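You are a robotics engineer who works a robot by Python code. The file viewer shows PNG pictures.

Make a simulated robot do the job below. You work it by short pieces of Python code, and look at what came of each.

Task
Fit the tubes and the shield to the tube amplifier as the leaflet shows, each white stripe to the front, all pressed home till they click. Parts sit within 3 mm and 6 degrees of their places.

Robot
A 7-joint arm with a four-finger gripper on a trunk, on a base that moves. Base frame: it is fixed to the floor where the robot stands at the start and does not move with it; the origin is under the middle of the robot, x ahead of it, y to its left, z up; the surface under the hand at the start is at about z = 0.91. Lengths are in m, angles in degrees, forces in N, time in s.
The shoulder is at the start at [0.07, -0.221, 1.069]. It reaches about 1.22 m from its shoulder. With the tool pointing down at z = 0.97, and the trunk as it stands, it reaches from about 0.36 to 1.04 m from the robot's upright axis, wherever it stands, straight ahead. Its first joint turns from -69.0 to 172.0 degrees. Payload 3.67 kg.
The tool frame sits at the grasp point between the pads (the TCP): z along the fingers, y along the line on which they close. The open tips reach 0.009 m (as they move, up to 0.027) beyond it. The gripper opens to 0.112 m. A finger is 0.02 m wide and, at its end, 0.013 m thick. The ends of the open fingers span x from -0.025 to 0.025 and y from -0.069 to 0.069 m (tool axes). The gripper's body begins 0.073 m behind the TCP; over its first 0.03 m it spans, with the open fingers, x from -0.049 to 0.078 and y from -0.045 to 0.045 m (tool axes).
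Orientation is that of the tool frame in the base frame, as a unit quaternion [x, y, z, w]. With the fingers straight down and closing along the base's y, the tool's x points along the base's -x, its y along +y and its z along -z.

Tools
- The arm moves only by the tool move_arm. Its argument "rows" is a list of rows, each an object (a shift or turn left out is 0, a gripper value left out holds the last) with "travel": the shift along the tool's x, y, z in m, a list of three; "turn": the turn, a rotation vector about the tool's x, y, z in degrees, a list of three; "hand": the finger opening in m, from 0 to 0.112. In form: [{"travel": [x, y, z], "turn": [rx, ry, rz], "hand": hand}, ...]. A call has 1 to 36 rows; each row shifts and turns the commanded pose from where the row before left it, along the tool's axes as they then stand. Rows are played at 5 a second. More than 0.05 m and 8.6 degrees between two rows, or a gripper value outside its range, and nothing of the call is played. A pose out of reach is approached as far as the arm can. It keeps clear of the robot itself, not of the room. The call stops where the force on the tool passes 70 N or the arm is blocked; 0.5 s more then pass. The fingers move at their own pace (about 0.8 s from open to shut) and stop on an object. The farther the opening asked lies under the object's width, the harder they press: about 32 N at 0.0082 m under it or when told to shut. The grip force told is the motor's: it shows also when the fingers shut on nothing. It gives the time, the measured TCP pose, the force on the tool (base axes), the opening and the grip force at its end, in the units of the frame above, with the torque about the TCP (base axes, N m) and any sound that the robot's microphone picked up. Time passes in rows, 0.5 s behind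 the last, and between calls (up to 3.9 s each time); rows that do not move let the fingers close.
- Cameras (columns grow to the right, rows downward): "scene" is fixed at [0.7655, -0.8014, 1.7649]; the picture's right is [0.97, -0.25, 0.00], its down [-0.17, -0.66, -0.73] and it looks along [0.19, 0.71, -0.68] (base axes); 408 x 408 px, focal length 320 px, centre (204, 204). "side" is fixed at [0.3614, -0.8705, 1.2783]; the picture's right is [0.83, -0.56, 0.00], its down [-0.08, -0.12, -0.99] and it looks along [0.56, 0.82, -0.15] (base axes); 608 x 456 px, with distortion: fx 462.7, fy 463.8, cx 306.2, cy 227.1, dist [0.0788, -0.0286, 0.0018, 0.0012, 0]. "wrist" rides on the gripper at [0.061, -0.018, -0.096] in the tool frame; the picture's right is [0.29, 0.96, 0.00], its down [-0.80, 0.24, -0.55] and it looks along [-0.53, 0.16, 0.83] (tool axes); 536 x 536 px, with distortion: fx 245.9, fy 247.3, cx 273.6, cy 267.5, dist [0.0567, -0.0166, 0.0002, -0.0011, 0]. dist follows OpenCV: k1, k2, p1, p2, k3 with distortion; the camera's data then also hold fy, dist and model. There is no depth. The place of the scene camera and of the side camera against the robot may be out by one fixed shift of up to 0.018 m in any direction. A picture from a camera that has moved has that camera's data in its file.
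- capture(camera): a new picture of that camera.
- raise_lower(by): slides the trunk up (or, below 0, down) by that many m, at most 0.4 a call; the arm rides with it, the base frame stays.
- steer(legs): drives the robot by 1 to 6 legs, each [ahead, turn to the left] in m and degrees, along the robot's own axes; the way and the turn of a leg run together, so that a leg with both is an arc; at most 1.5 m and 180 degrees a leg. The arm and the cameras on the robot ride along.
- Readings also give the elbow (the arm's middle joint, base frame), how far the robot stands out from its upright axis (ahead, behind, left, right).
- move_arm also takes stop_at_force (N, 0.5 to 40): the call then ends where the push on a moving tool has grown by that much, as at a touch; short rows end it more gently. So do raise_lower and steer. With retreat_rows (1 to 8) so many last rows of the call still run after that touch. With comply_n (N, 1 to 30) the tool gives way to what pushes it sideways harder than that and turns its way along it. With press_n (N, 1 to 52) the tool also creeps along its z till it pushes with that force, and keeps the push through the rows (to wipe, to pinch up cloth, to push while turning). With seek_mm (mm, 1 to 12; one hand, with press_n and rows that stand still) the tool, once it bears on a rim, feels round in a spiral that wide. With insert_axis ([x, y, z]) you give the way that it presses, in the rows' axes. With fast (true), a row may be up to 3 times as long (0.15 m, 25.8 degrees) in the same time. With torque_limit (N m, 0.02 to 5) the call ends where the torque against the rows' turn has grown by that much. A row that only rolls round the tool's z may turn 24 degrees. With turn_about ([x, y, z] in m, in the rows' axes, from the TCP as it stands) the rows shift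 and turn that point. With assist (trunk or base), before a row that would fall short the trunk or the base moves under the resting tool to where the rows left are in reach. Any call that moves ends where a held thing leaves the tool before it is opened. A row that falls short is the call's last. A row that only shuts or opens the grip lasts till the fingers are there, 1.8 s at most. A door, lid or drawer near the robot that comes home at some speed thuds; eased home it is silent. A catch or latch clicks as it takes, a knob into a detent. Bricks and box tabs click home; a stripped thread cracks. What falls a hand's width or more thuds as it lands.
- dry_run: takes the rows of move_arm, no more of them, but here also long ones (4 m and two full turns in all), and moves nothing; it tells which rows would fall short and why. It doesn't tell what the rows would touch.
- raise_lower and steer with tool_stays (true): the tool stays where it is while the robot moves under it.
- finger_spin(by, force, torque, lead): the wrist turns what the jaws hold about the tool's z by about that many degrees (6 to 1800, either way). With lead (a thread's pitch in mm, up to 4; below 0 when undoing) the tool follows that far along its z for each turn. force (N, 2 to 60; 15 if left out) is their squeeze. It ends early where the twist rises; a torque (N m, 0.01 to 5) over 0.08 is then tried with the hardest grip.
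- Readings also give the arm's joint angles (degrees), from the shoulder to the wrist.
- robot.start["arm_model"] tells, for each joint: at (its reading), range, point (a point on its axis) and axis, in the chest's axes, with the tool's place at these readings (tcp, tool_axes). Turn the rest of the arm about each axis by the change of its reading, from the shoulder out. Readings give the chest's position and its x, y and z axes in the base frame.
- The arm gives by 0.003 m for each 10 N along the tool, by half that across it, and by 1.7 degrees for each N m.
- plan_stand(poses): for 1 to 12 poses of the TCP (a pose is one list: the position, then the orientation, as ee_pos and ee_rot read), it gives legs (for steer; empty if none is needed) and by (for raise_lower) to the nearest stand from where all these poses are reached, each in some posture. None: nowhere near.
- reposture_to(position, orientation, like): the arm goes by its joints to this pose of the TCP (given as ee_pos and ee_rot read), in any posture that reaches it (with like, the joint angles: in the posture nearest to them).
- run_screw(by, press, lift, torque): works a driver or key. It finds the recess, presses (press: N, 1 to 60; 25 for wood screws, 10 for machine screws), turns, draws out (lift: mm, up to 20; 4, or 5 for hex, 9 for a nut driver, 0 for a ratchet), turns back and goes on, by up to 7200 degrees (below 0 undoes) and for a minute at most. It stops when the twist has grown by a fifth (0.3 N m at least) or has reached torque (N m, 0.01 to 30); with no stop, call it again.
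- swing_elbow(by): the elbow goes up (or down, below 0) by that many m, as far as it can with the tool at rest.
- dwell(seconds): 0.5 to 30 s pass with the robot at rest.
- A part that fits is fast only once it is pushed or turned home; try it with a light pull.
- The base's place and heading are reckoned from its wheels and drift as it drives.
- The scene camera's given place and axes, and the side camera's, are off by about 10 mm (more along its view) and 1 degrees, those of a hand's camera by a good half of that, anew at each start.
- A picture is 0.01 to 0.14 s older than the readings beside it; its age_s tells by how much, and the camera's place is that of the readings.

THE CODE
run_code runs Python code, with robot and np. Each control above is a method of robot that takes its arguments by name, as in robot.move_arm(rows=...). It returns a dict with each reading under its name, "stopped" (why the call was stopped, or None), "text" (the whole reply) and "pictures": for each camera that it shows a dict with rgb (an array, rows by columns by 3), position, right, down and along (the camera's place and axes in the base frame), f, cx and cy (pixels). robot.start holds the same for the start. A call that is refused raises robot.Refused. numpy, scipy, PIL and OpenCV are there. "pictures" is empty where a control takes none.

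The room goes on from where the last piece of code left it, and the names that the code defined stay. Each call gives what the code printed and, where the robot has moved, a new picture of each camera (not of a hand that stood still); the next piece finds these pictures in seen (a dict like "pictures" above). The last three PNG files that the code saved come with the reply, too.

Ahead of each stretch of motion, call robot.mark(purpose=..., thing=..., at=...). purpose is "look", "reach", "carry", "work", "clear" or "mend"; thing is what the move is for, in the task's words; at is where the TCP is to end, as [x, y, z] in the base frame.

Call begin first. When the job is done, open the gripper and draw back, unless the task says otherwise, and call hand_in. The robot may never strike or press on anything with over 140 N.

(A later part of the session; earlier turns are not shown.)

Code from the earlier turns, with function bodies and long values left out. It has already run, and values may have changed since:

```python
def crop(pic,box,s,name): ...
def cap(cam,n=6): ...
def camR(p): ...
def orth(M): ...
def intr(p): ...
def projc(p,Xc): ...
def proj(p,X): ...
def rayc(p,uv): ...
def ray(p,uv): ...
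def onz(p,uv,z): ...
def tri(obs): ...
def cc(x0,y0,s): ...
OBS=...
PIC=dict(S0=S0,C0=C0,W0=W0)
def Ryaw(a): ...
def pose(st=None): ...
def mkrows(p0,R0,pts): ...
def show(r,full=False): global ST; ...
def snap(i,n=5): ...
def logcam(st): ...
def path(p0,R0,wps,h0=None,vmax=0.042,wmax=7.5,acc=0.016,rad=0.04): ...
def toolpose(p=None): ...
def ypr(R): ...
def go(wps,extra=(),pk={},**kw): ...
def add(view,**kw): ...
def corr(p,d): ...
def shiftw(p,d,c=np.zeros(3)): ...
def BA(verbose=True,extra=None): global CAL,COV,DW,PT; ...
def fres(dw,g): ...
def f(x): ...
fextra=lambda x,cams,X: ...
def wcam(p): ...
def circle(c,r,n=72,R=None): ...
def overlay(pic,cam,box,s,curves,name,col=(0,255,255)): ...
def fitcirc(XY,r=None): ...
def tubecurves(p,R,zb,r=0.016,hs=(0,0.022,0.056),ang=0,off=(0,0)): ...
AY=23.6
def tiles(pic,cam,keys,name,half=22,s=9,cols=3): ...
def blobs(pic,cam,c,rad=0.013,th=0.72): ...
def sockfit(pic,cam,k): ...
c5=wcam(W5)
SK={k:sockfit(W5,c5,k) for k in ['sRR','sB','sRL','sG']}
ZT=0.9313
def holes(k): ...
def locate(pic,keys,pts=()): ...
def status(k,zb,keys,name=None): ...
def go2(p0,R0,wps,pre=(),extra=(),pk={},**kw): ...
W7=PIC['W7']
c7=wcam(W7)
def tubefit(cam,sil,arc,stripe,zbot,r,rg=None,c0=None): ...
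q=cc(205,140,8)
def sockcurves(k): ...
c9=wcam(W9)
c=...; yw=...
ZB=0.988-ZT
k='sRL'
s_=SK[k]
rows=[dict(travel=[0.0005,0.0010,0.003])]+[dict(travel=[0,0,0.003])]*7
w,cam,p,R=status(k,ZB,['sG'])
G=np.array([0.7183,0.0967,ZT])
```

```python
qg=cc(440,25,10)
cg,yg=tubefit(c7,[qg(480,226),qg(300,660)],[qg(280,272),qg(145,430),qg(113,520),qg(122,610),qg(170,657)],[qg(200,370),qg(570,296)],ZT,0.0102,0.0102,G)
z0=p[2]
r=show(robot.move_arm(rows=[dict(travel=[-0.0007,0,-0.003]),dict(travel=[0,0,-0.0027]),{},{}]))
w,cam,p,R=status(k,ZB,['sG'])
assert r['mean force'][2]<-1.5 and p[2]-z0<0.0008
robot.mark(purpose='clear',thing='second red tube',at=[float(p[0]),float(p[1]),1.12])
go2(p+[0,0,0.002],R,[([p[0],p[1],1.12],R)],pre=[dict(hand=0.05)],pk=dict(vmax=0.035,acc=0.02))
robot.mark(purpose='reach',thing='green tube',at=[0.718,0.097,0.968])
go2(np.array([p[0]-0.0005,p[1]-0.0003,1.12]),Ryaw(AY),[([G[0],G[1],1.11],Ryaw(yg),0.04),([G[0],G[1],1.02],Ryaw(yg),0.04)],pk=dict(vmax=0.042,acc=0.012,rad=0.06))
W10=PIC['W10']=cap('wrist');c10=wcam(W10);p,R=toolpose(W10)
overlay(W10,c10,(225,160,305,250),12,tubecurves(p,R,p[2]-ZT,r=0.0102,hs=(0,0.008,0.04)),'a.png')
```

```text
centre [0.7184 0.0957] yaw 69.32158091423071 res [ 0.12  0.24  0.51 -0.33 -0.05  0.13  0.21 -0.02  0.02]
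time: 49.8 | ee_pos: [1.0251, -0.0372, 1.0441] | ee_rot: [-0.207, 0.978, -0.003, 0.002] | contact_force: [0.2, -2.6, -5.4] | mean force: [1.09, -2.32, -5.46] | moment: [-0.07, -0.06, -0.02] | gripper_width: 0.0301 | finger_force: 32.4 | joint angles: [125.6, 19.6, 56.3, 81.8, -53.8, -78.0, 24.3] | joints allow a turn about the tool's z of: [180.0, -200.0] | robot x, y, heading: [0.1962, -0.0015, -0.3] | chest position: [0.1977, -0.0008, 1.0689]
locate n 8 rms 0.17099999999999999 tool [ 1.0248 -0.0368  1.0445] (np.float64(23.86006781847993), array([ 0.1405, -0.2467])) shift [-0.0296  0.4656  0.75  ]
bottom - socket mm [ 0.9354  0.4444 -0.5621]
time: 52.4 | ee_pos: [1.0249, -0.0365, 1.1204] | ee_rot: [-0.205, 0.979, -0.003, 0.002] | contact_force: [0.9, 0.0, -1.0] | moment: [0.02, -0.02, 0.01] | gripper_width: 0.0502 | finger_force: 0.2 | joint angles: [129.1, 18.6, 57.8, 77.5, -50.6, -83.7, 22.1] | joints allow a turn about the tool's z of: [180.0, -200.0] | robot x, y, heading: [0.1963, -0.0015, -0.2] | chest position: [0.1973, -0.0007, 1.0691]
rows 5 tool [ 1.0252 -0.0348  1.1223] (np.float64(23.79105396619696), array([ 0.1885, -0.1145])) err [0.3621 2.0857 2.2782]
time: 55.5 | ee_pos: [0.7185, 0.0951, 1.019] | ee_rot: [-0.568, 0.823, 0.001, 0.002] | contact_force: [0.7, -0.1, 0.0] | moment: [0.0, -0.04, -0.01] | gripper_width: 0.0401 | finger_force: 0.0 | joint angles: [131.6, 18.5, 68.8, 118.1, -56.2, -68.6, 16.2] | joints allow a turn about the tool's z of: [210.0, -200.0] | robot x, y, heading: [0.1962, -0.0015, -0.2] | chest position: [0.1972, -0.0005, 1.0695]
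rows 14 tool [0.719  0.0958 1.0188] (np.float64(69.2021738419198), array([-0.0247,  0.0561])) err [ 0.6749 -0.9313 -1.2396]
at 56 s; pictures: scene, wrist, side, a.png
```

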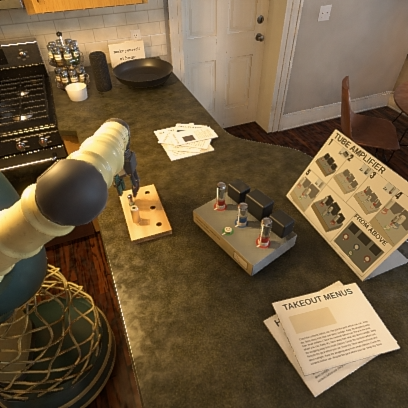

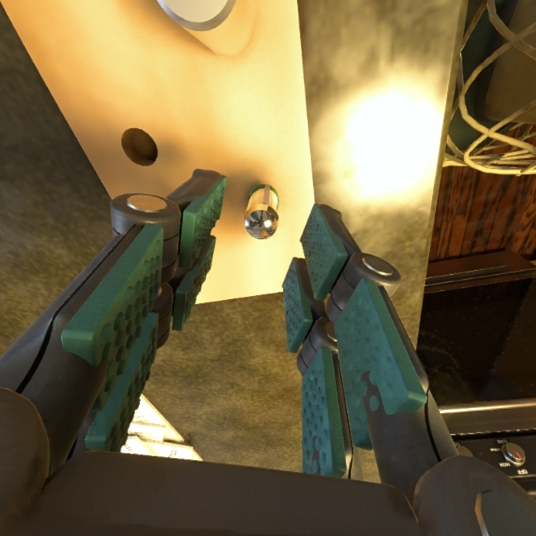

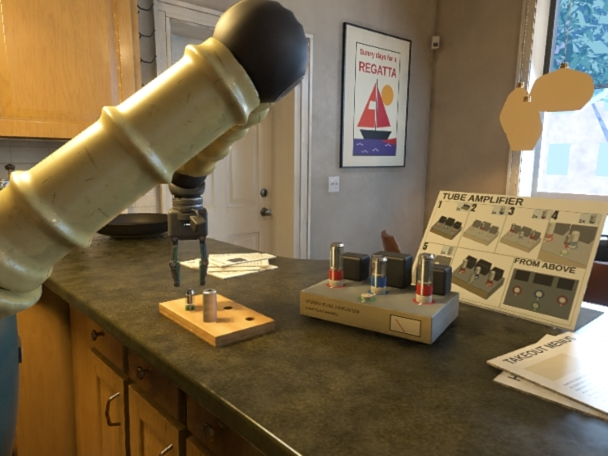

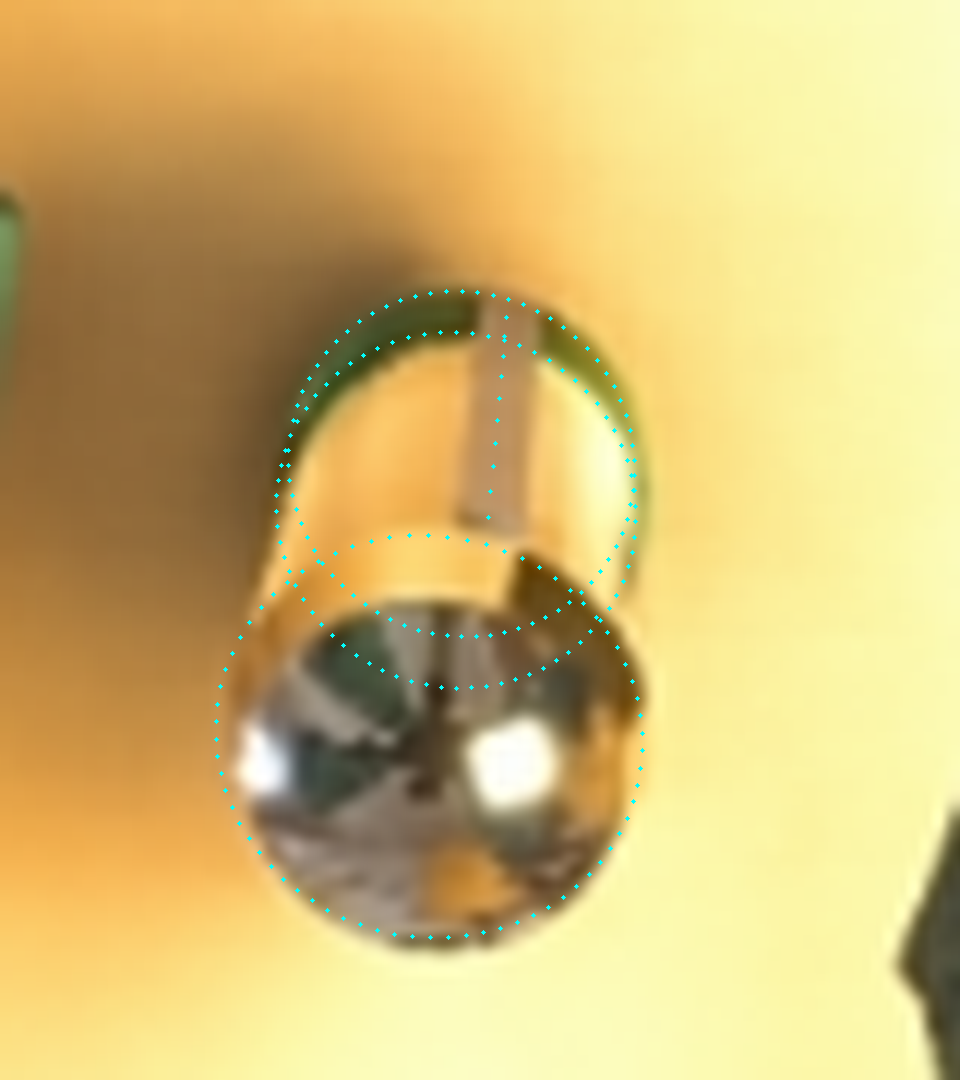

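```python
tg=p+R.apply([-0.0002,0.0003,0]);tg[2]=0.9685
go2(p,R,[(tg,Ryaw(69.3))],pk=dict(vmax=0.03,acc=0.01),extra=[{},dict(hand=0.009)])
w=cap('wrist');cam=wcam(w);p,R=toolpose(w)
overlay(w,cam,(205,180,315,300),9,tubecurves(p,R,p[2]-ZT,r=0.0102,hs=(0,0.008,0.04)),'a.png')
crop(cap('side'),(155,255,235,325),12,'b.png')
```

```text
time: 57.5 | ee_pos: [0.7186, 0.097, 0.9693] | ee_rot: [-0.571, 0.821, 0.001, 0.001] | contact_force: [0.2, -0.4, 0.2] | mean force: [0.21, -0.13, -0.13] | moment: [0.01, 0.01, 0.01] | gripper_width: 0.0184 | finger_force: 28.9 | joint angles: [129.0, 17.2, 66.2, 119.8, -60.3, -64.7, 18.0] | joints allow a turn about the tool's z of: [210.0, -200.0] | robot x, y, heading: [0.1963, -0.0015, -0.2] | chest position: [0.1965, -0.0007, 1.0704]
rows 7 tool [0.7189 0.0971 0.9694] (np.float64(69.61428482604695), array([-0.0589,  0.012 ])) err [0.0939 1.0647 0.909 ]
at 58 s; pictures: scene, wrist, side, a.png, b.png
```

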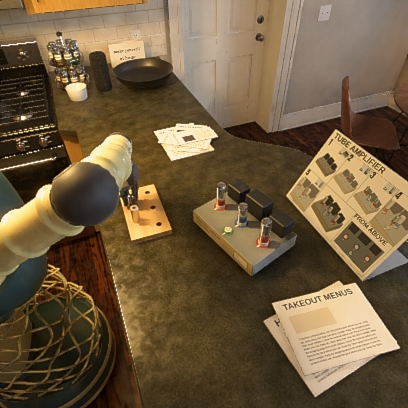

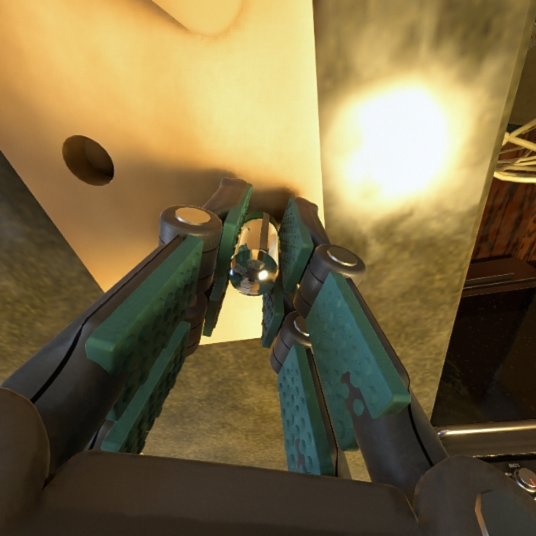

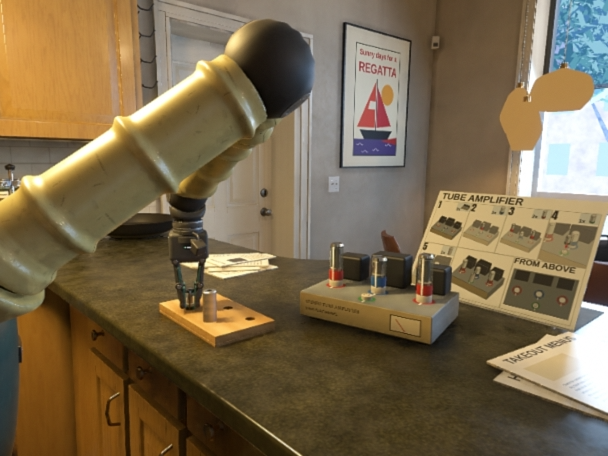

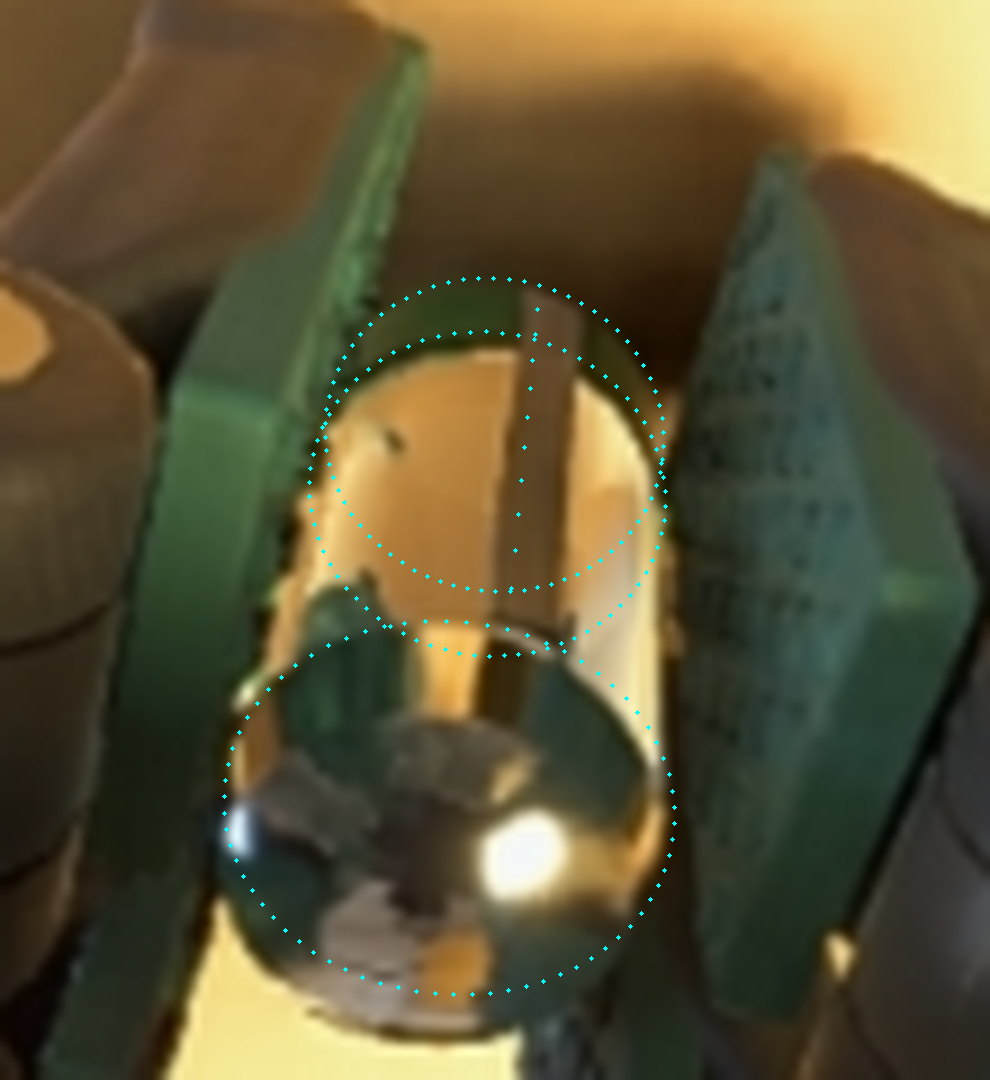

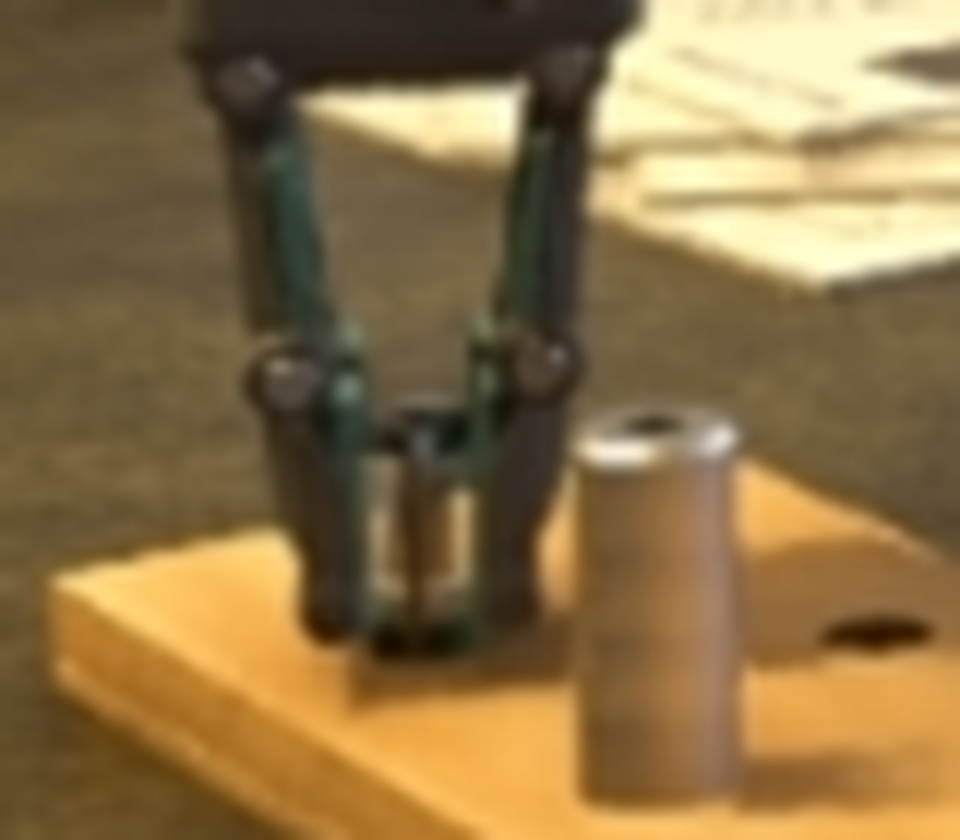

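```python
ZB=0.969-ZT
k='sG';s_=SK[k]
p=np.array([0.7187,0.097,0.969]);R=Ryaw(69.5)
robot.mark(purpose='carry',thing='green tube',at=[float(s_[0]),float(s_[1]),float(s_[2]+ZB)])
go2(p,R,[([p[0],p[1],0.995],R),([p[0],p[1],1.085],Ryaw(65)),([s_[0],s_[1],1.095],Ryaw(AY+4.5)),(s_+[0,0,ZB+0.022],Ryaw(AY+4.5))],pk=dict(vmax=0.04,acc=0.007,rad=0.045),extra=[{}])
W11=PIC['W11']=cap('wrist');c11=wcam(W11);p,R=toolpose(W11)
overlay(W11,c11,(215,160,305,265),11,tubecurves(p,R,ZB,r=0.0102,hs=(0,0.008,0.035),ang=4.5)[::3]+sockcurves(k)+list(holes(k)),'a.png')
crop(W11,(215,160,305,265),11,'c.png')
crop(cap('side'),(335,245,405,315),12,'b.png')
```

```text
time: 61.8 | ee_pos: [1.0138, -0.1562, 1.0427] | ee_rot: [-0.246, 0.969, -0.002, 0.003] | contact_force: [-0.2, 0.3, 0.0] | moment: [-0.03, 0.0, 0.01] | gripper_width: 0.0184 | finger_force: 28.8 | joint angles: [127.4, 30.5, 54.6, 87.4, -57.5, -79.2, 15.1] | joints allow a turn about the tool's z of: [200.0, -190.0] | robot x, y, heading: [0.1963, -0.0015, -0.2] | chest position: [0.1964, -0.0, 1.0694]
rows 20 tool [ 1.015  -0.156   1.0429] (np.float64(28.355784601786937), array([ 0.2513, -0.0617])) err [0.1459 0.161  0.7827]
at 62 s; pictures: scene, wrist, side, a.png, c.png, b.png
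```

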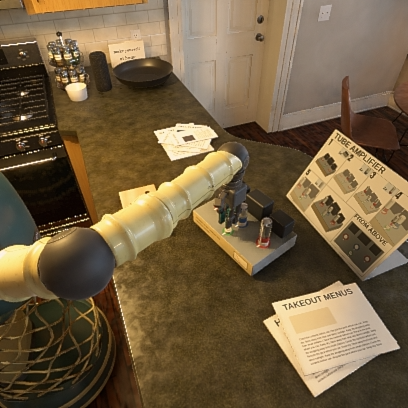

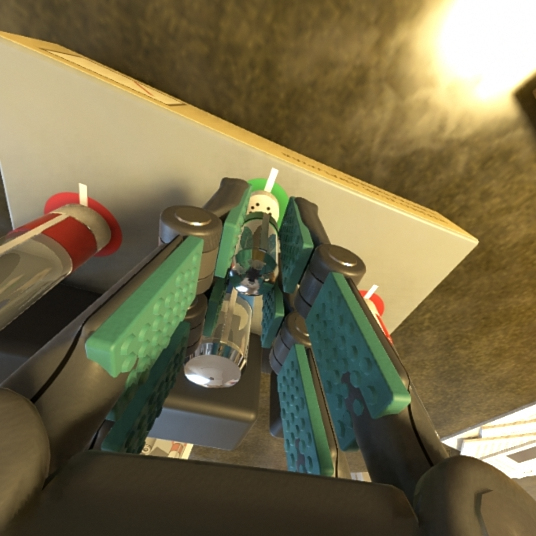

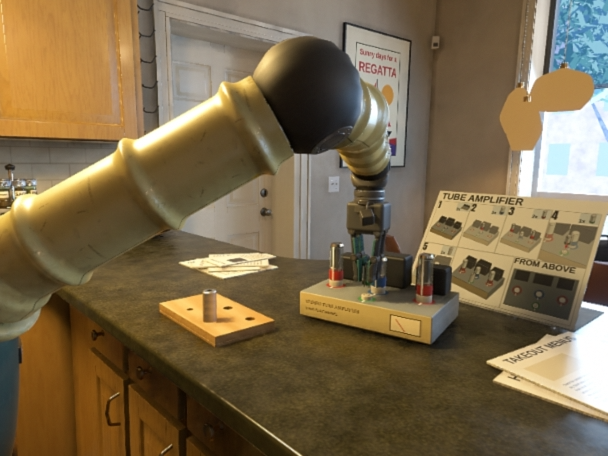

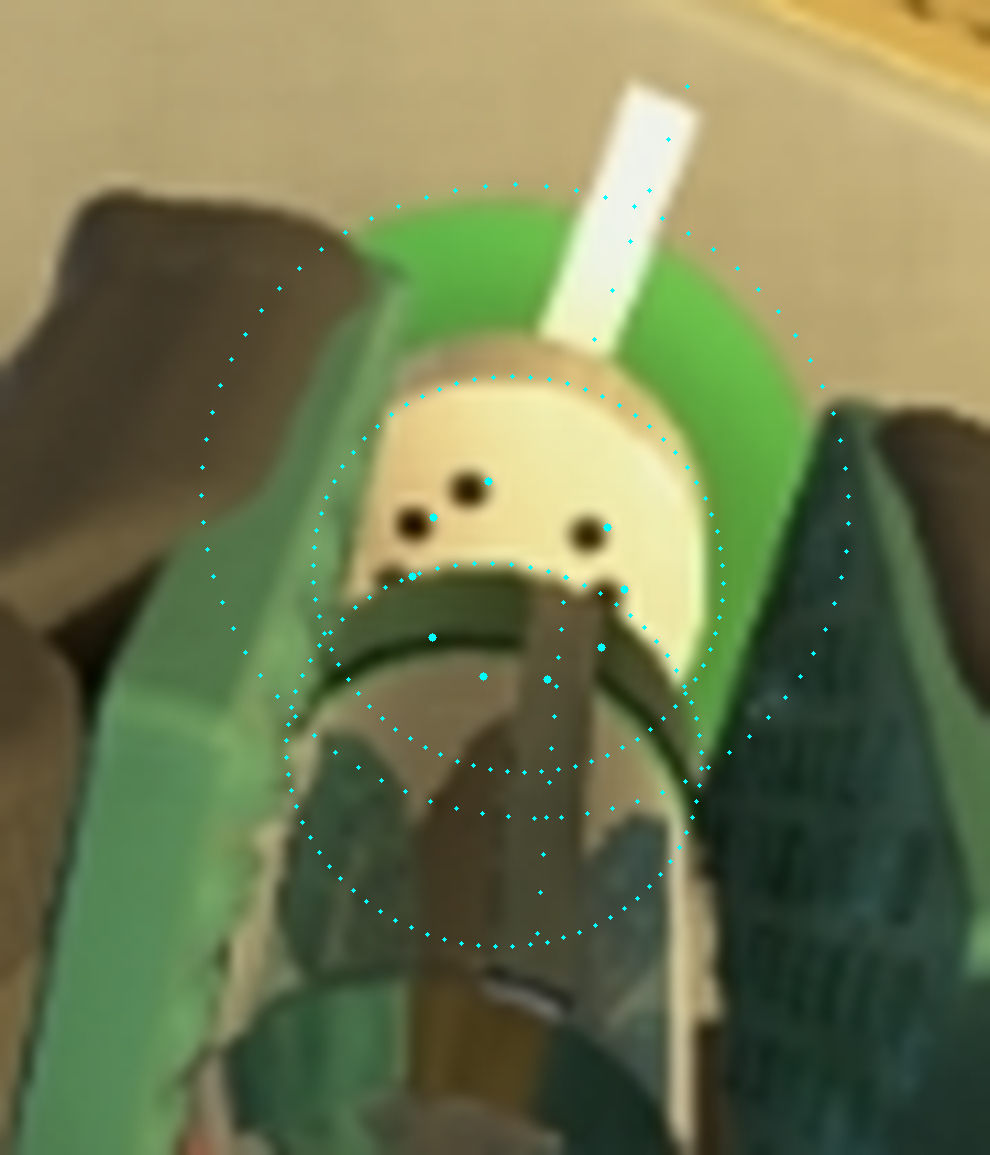

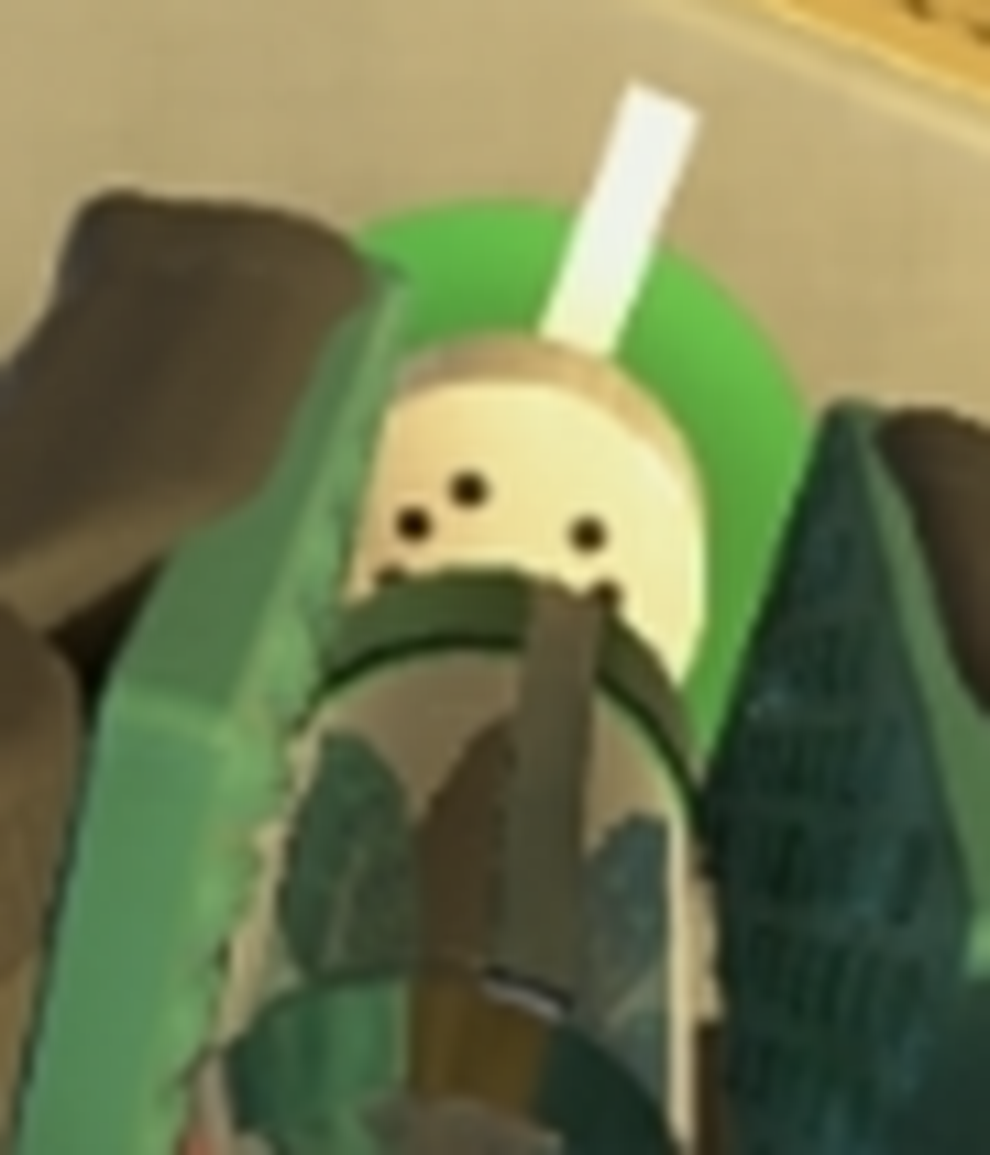

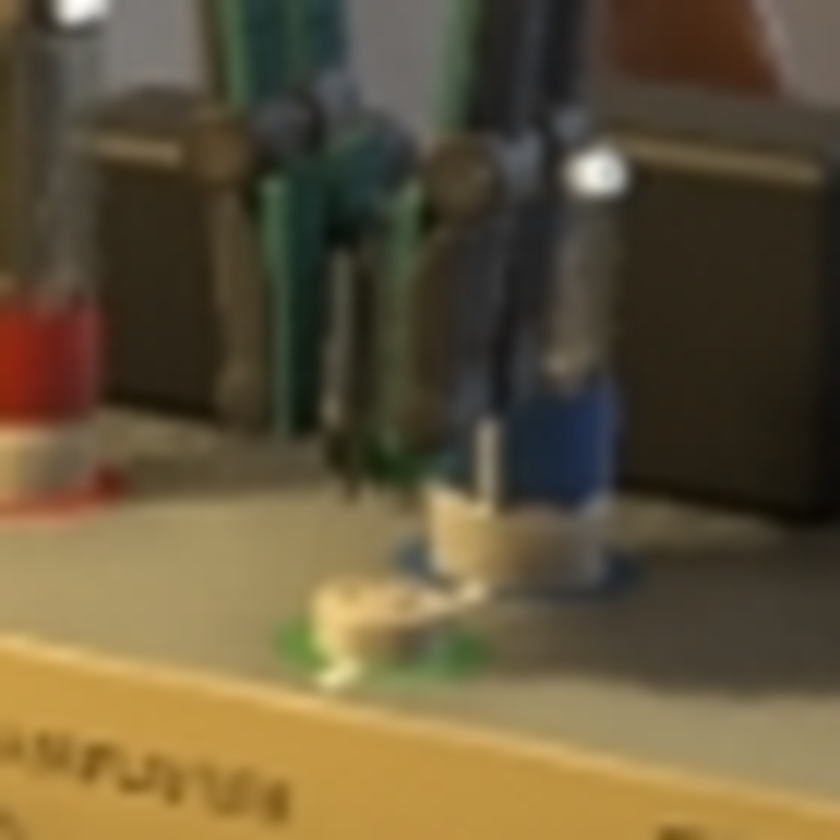

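```python
o11=tiles(W11,c11,['mRR','mRL'],'a.png',half=16,s=14,cols=2)
```

```text
mRR [233. 225.]
mRL [673. 231.]
at 62 s; pictures: a.png
```

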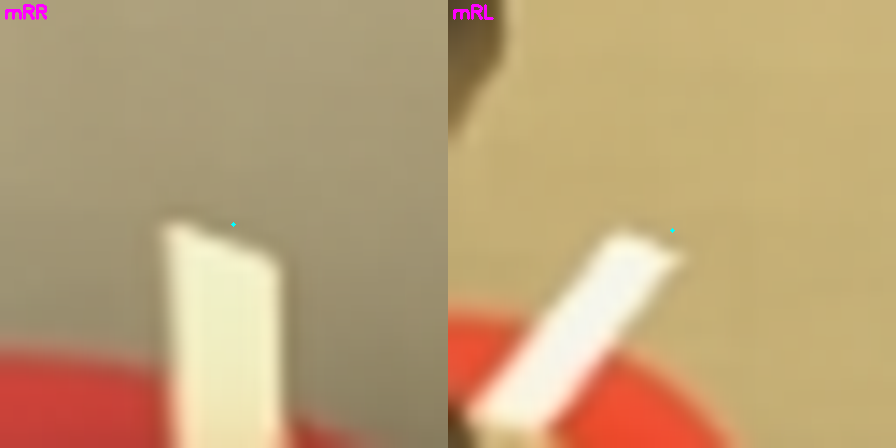

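```python
MK={m:onz(c5,OBS[m]['W5'],0.97315) for m in ['mRR','mRL','mG','mB']}
q=cc(215,160,11);H=holes('sG')
def near(uv,cam): return H[np.linalg.norm(proj(cam,H)-uv,axis=1).argmin()]
pts=[(near(uv,c11),uv) for uv in [q(468,489),q(413,524),q(588,534)]]+[(MK['mG'],q(668,94)),(MK['mRR'],o11['mRR'](221,239)),(MK['mRL'],o11['mRL'](652,240))]
cam,p,R=locate(W11,[],pts)
print(R.inv().apply(SK[k]-p)-[0,0,ZB])
Rg=Ryaw(AY+4.5); tg=SK[k]-Rg.apply([-0.0001,-0.0001,ZB+0.010])
go2(p,R,[(tg,Rg)],pk=dict(vmax=0.01,acc=0.006),extra=[{}])
W12=PIC['W12']=cap('wrist');c12=wcam(W12);p,R=toolpose(W12)
overlay(W12,c12,(215,160,305,265),11,tubecurves(p,R,ZB,r=0.0102,hs=(0,0.008,0.035),ang=4.5)[::3]+sockcurves(k)+list(holes(k)),'a.png')
o12=tiles(W12,c12,['mRR','mRL'],'b.png',half=16,s=14,cols=2)
```

```text
locate n 6 rms 0.10200000000000001 tool [ 1.0139 -0.1556  1.043 ] (np.float64(28.349670512456292), array([ 0.2308, -0.0776])) shift [-1.0952  0.4178  0.171 ]
[-0.0004 -0.0008  0.023 ]
time: 62.7 | ee_pos: [1.0149, -0.1564, 1.0314] | ee_rot: [-0.242, 0.97, 0.001, -0.001] | contact_force: [0.0, 0.2, -0.3] | moment: [0.01, 0.0, 0.01] | gripper_width: 0.0184 | finger_force: 28.6 | joint angles: [126.8, 30.4, 54.0, 87.4, -57.4, -78.4, 15.4] | joints allow a turn about the tool's z of: [200.0, -190.0] | robot x, y, heading: [0.1963, -0.0015, -0.2] | chest position: [0.1963, -0.0001, 1.0694]
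rows 4 tool [ 1.0148 -0.1564  1.031 ] (np.float64(27.894420980340932), array([-0.3028,  0.1403])) err [ 0.0125 -0.3066  0.9021]
mRR [226. 227.]
mRL [678. 237.]
at 63 s; pictures: scene, wrist, side, a.png, b.png
```

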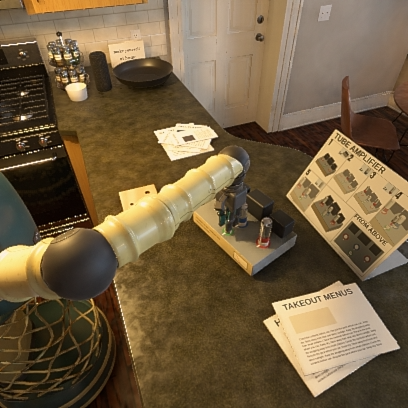

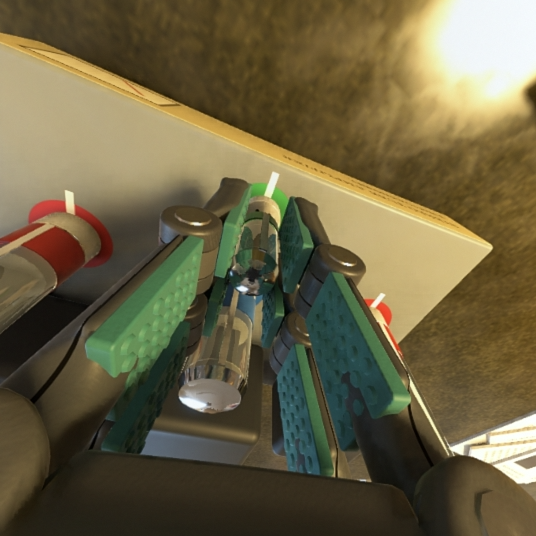

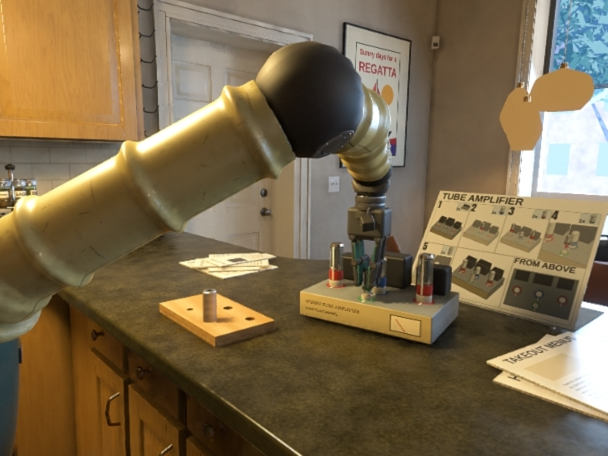

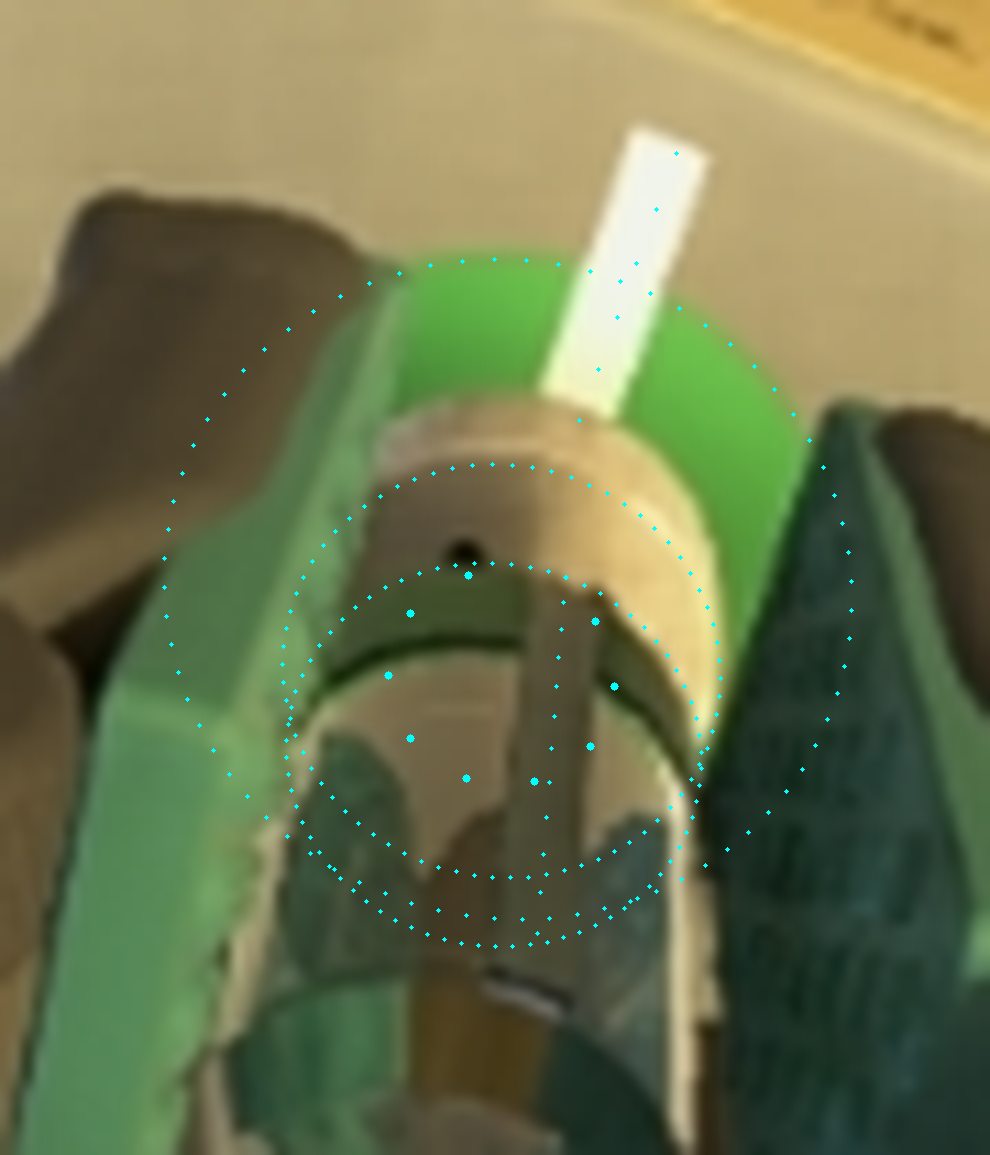

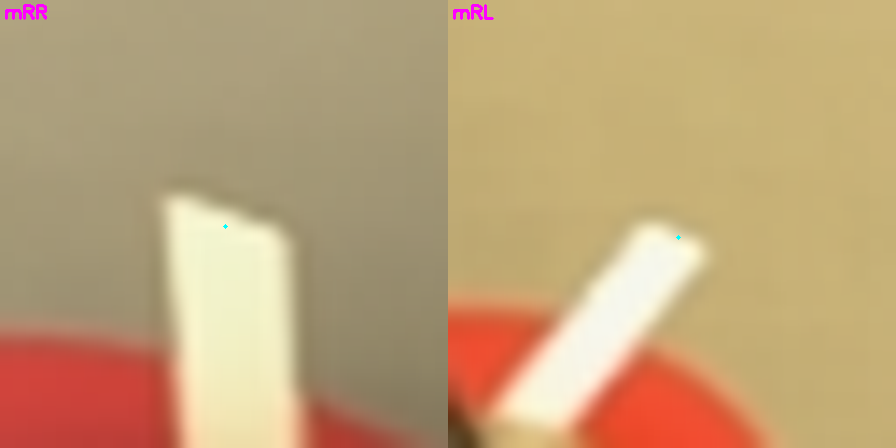

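```python
pts=[(near(q(464,555),c12),q(464,555)),(MK['mG'],q(675,138)),(MK['mRR'],o12['mRR'](225,209)),(MK['mRL'],o12['mRL'](680,231))]
cam,p,R=locate(W12,[],pts)
d=R.inv().apply(SK[k]-p)-[-0.0001,-0.0001,ZB];print(d*1000)
assert np.abs(d[:2]).max()<0.0015
robot.mark(purpose='work',thing='green tube',at=[float(s_[0]),float(s_[1]),float(s_[2]+ZB)])
n=5;rows=[dict(travel=[float(d[0]),float(d[1]),0.0015])]+[dict(travel=[0,0,float((d[2]+0.003-0.0015)/n)])]*n
r=show(robot.move_arm(rows=rows,stop_at_force=9))
W13=PIC['W13']=cap('wrist');c13=wcam(W13);p,R=toolpose(W13);print(p,ypr(R),(p+R.apply([0,0,ZB])-SK[k])*1000)
overlay(W13,c13,(215,160,305,265),11,tubecurves(p,R,ZB,r=0.0102,hs=(0,0.008,0.035),ang=4.5)[::3]+sockcurves(k),'a.png')
crop(cap('side'),(335,245,405,315),12,'b.png')
```

```text
locate n 4 rms 0.219 tool [ 1.0152 -0.1559  1.0312] (np.float64(27.920774633512192), array([-0.2944,  0.107 ])) shift [0.4073 0.5861 0.2125]
[ 0.3225 -0.2482 11.1147]
time: 64.2 | ee_pos: [1.0146, -0.1566, 1.0183] | ee_rot: [-0.242, 0.97, 0.0, 0.0] | contact_force: [-2.6, 1.0, 6.3] | moment: [-0.12, -0.07, 0.0] | gripper_width: 0.0184 | finger_force: 28.7 | joint angles: [126.4, 30.4, 53.4, 87.9, -57.8, -77.3, 15.6] | joints allow a turn about the tool's z of: [200.0, -190.0] | robot x, y, heading: [0.1963, -0.0015, -0.2] | chest position: [0.196, -0.0, 1.0695] | heard: snap
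[ 1.0162 -0.1564  1.0193] (np.float64(27.850547027093274), array([-0.2468,  0.0656])) [ 1.1429 -0.1824 -0.8121]
at 64 s; pictures: scene, wrist, side, a.png, b.png
```

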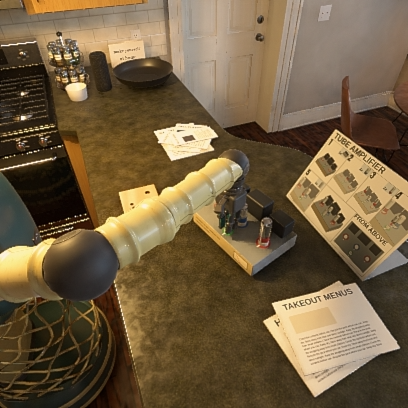

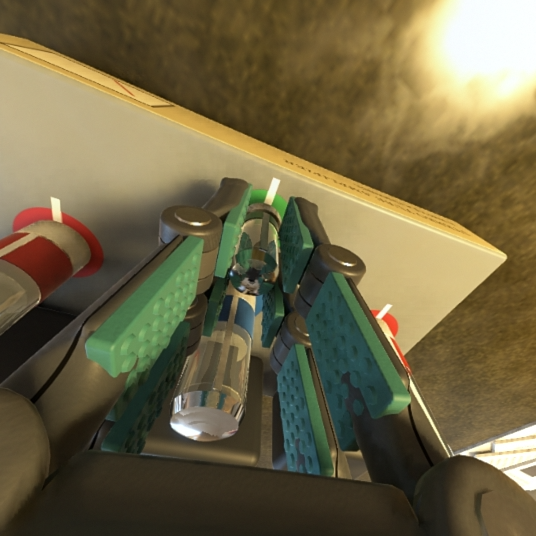

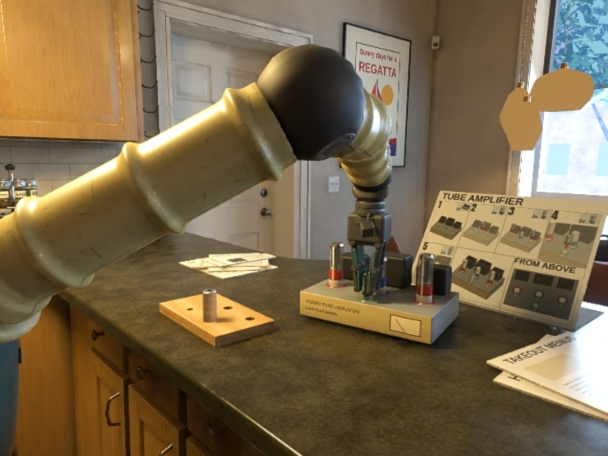

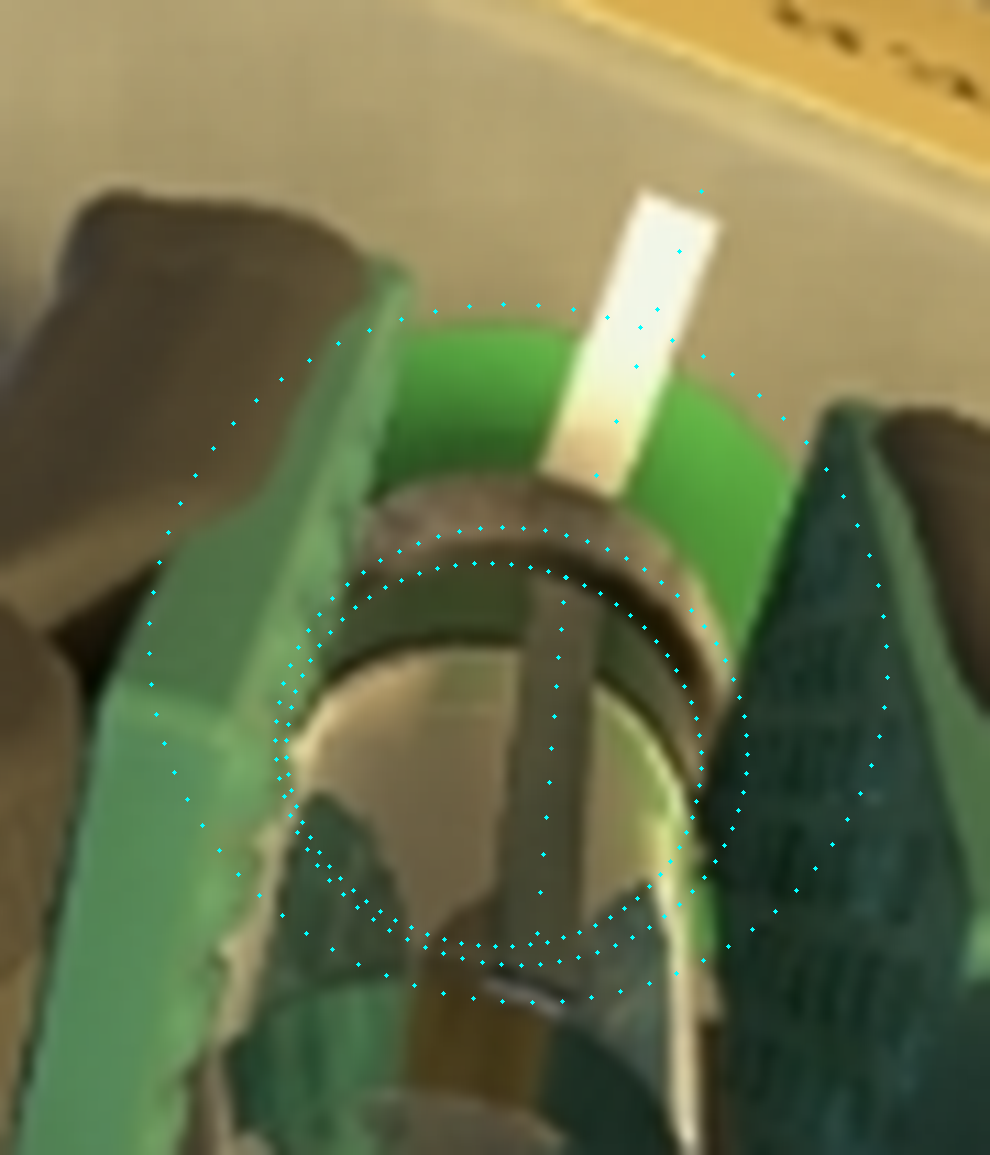

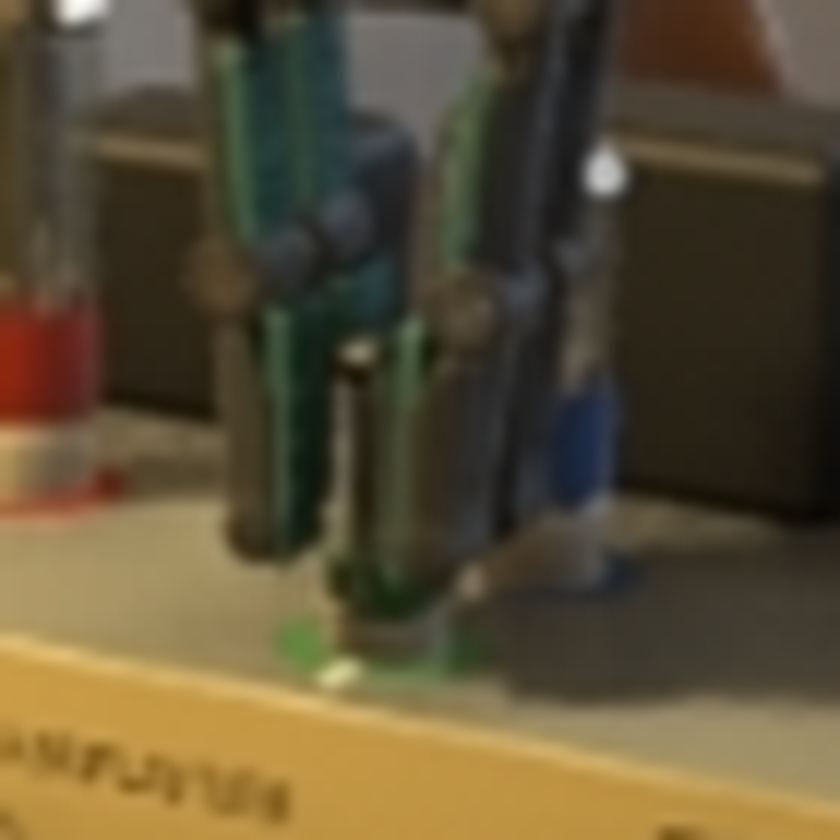

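```python
z0=r['ee_pos'][2]
r=show(robot.move_arm(rows=[dict(travel=[0.0003,0,-0.0025]),dict(travel=[0,0,-0.0022]),{},{}]))
w=cap('wrist'); print('picture change',np.abs(w['rgb'][170:300,20:130].astype(float)-W13['rgb'][170:300,20:130]).mean())
assert r['mean force'][2]<-1.2
p=np.array([s_[0],s_[1],1.02]);R=Ryaw(27.95)
robot.mark(purpose='clear',thing='green tube',at=[float(p[0]),float(p[1]),1.085])
go2(p+[0,0,0.0015],R,[([p[0],p[1],1.085],R)],pre=[dict(hand=0.044)],pk=dict(vmax=0.035,acc=0.02))
SH=PT['shT']
robot.mark(purpose='reach',thing='shield',at=[float(SH[0]),float(SH[1]),0.984])
go2(np.array([p[0],p[1],1.085]),R,[([SH[0],SH[1],1.09],Ryaw(AY),0.046),([SH[0],SH[1],1.04],Ryaw(AY),0.046)],pk=dict(vmax=0.042,acc=0.012,rad=0.05))
W14=PIC['W14']=cap('wrist');c14=wcam(W14);p,R=toolpose(W14)
overlay(W14,c14,(215,150,315,260),10,tubecurves(p,R,p[2]-ZT,r=0.0138,hs=(0,0.063))[:2]+[circle([p[0],p[1],SH[2]],0.0055,24)],'a.png')
crop(cap('side'),(310,230,450,320),8,'b.png')
```

```text
time: 65.1 | ee_pos: [1.0144, -0.1563, 1.0178] | ee_rot: [-0.242, 0.97, 0.0, -0.001] | contact_force: [0.3, 2.1, -3.6] | mean force: [-1.3, 1.93, -3.17] | moment: [0.0, -0.05, 0.01] | gripper_width: 0.0184 | finger_force: 28.2 | joint angles: [126.5, 30.4, 53.4, 88.0, -57.6, -77.3, 15.6] | joints allow a turn about the tool's z of: [200.0, -190.0] | robot x, y, heading: [0.1963, -0.0015, -0.2] | chest position: [0.1966, -0.0001, 1.0693]
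picture change 3.6293473193473194
time: 67.7 | ee_pos: [1.015, -0.1573, 1.0859] | ee_rot: [-0.242, 0.97, 0.0, 0.0] | contact_force: [0.1, -0.2, -0.4] | moment: [0.01, -0.03, 0.04] | gripper_width: 0.0441 | finger_force: 0.1 | joint angles: [129.6, 29.7, 54.9, 84.9, -54.9, -82.3, 13.9] | joints allow a turn about the tool's z of: [200.0, -190.0] | robot x, y, heading: [0.1963, -0.0015, -0.2] | chest position: [0.1965, -0.0003, 1.0694]
rows 5 tool [ 1.0147 -0.1567  1.0868] (np.float64(28.004286157013915), array([-0.1771,  0.1332])) err [-0.1975 -0.4898  1.7643]
time: 70.7 | ee_pos: [0.7281, 0.0065, 1.04] | ee_rot: [-0.204, 0.979, 0.001, 0.0] | contact_force: [-0.6, 0.4, 0.5] | moment: [0.02, 0.01, 0.01] | gripper_width: 0.0474 | finger_force: 0.1 | joint angles: [141.4, 25.6, 58.8, 122.1, -50.7, -66.2, 51.1] | joints allow a turn about the tool's z of: [170.0, -240.0] | robot x, y, heading: [0.1962, -0.0015, -0.2] | chest position: [0.1964, -0.0, 1.069]
rows 13 tool [0.7282 0.0059 1.0401] (np.float64(23.568984726353946), array([-0.09  ,  0.0875])) err [ 0.8327 -1.2068  0.0864]
at 71 s; pictures: scene, wrist, side, a.png, b.png
```

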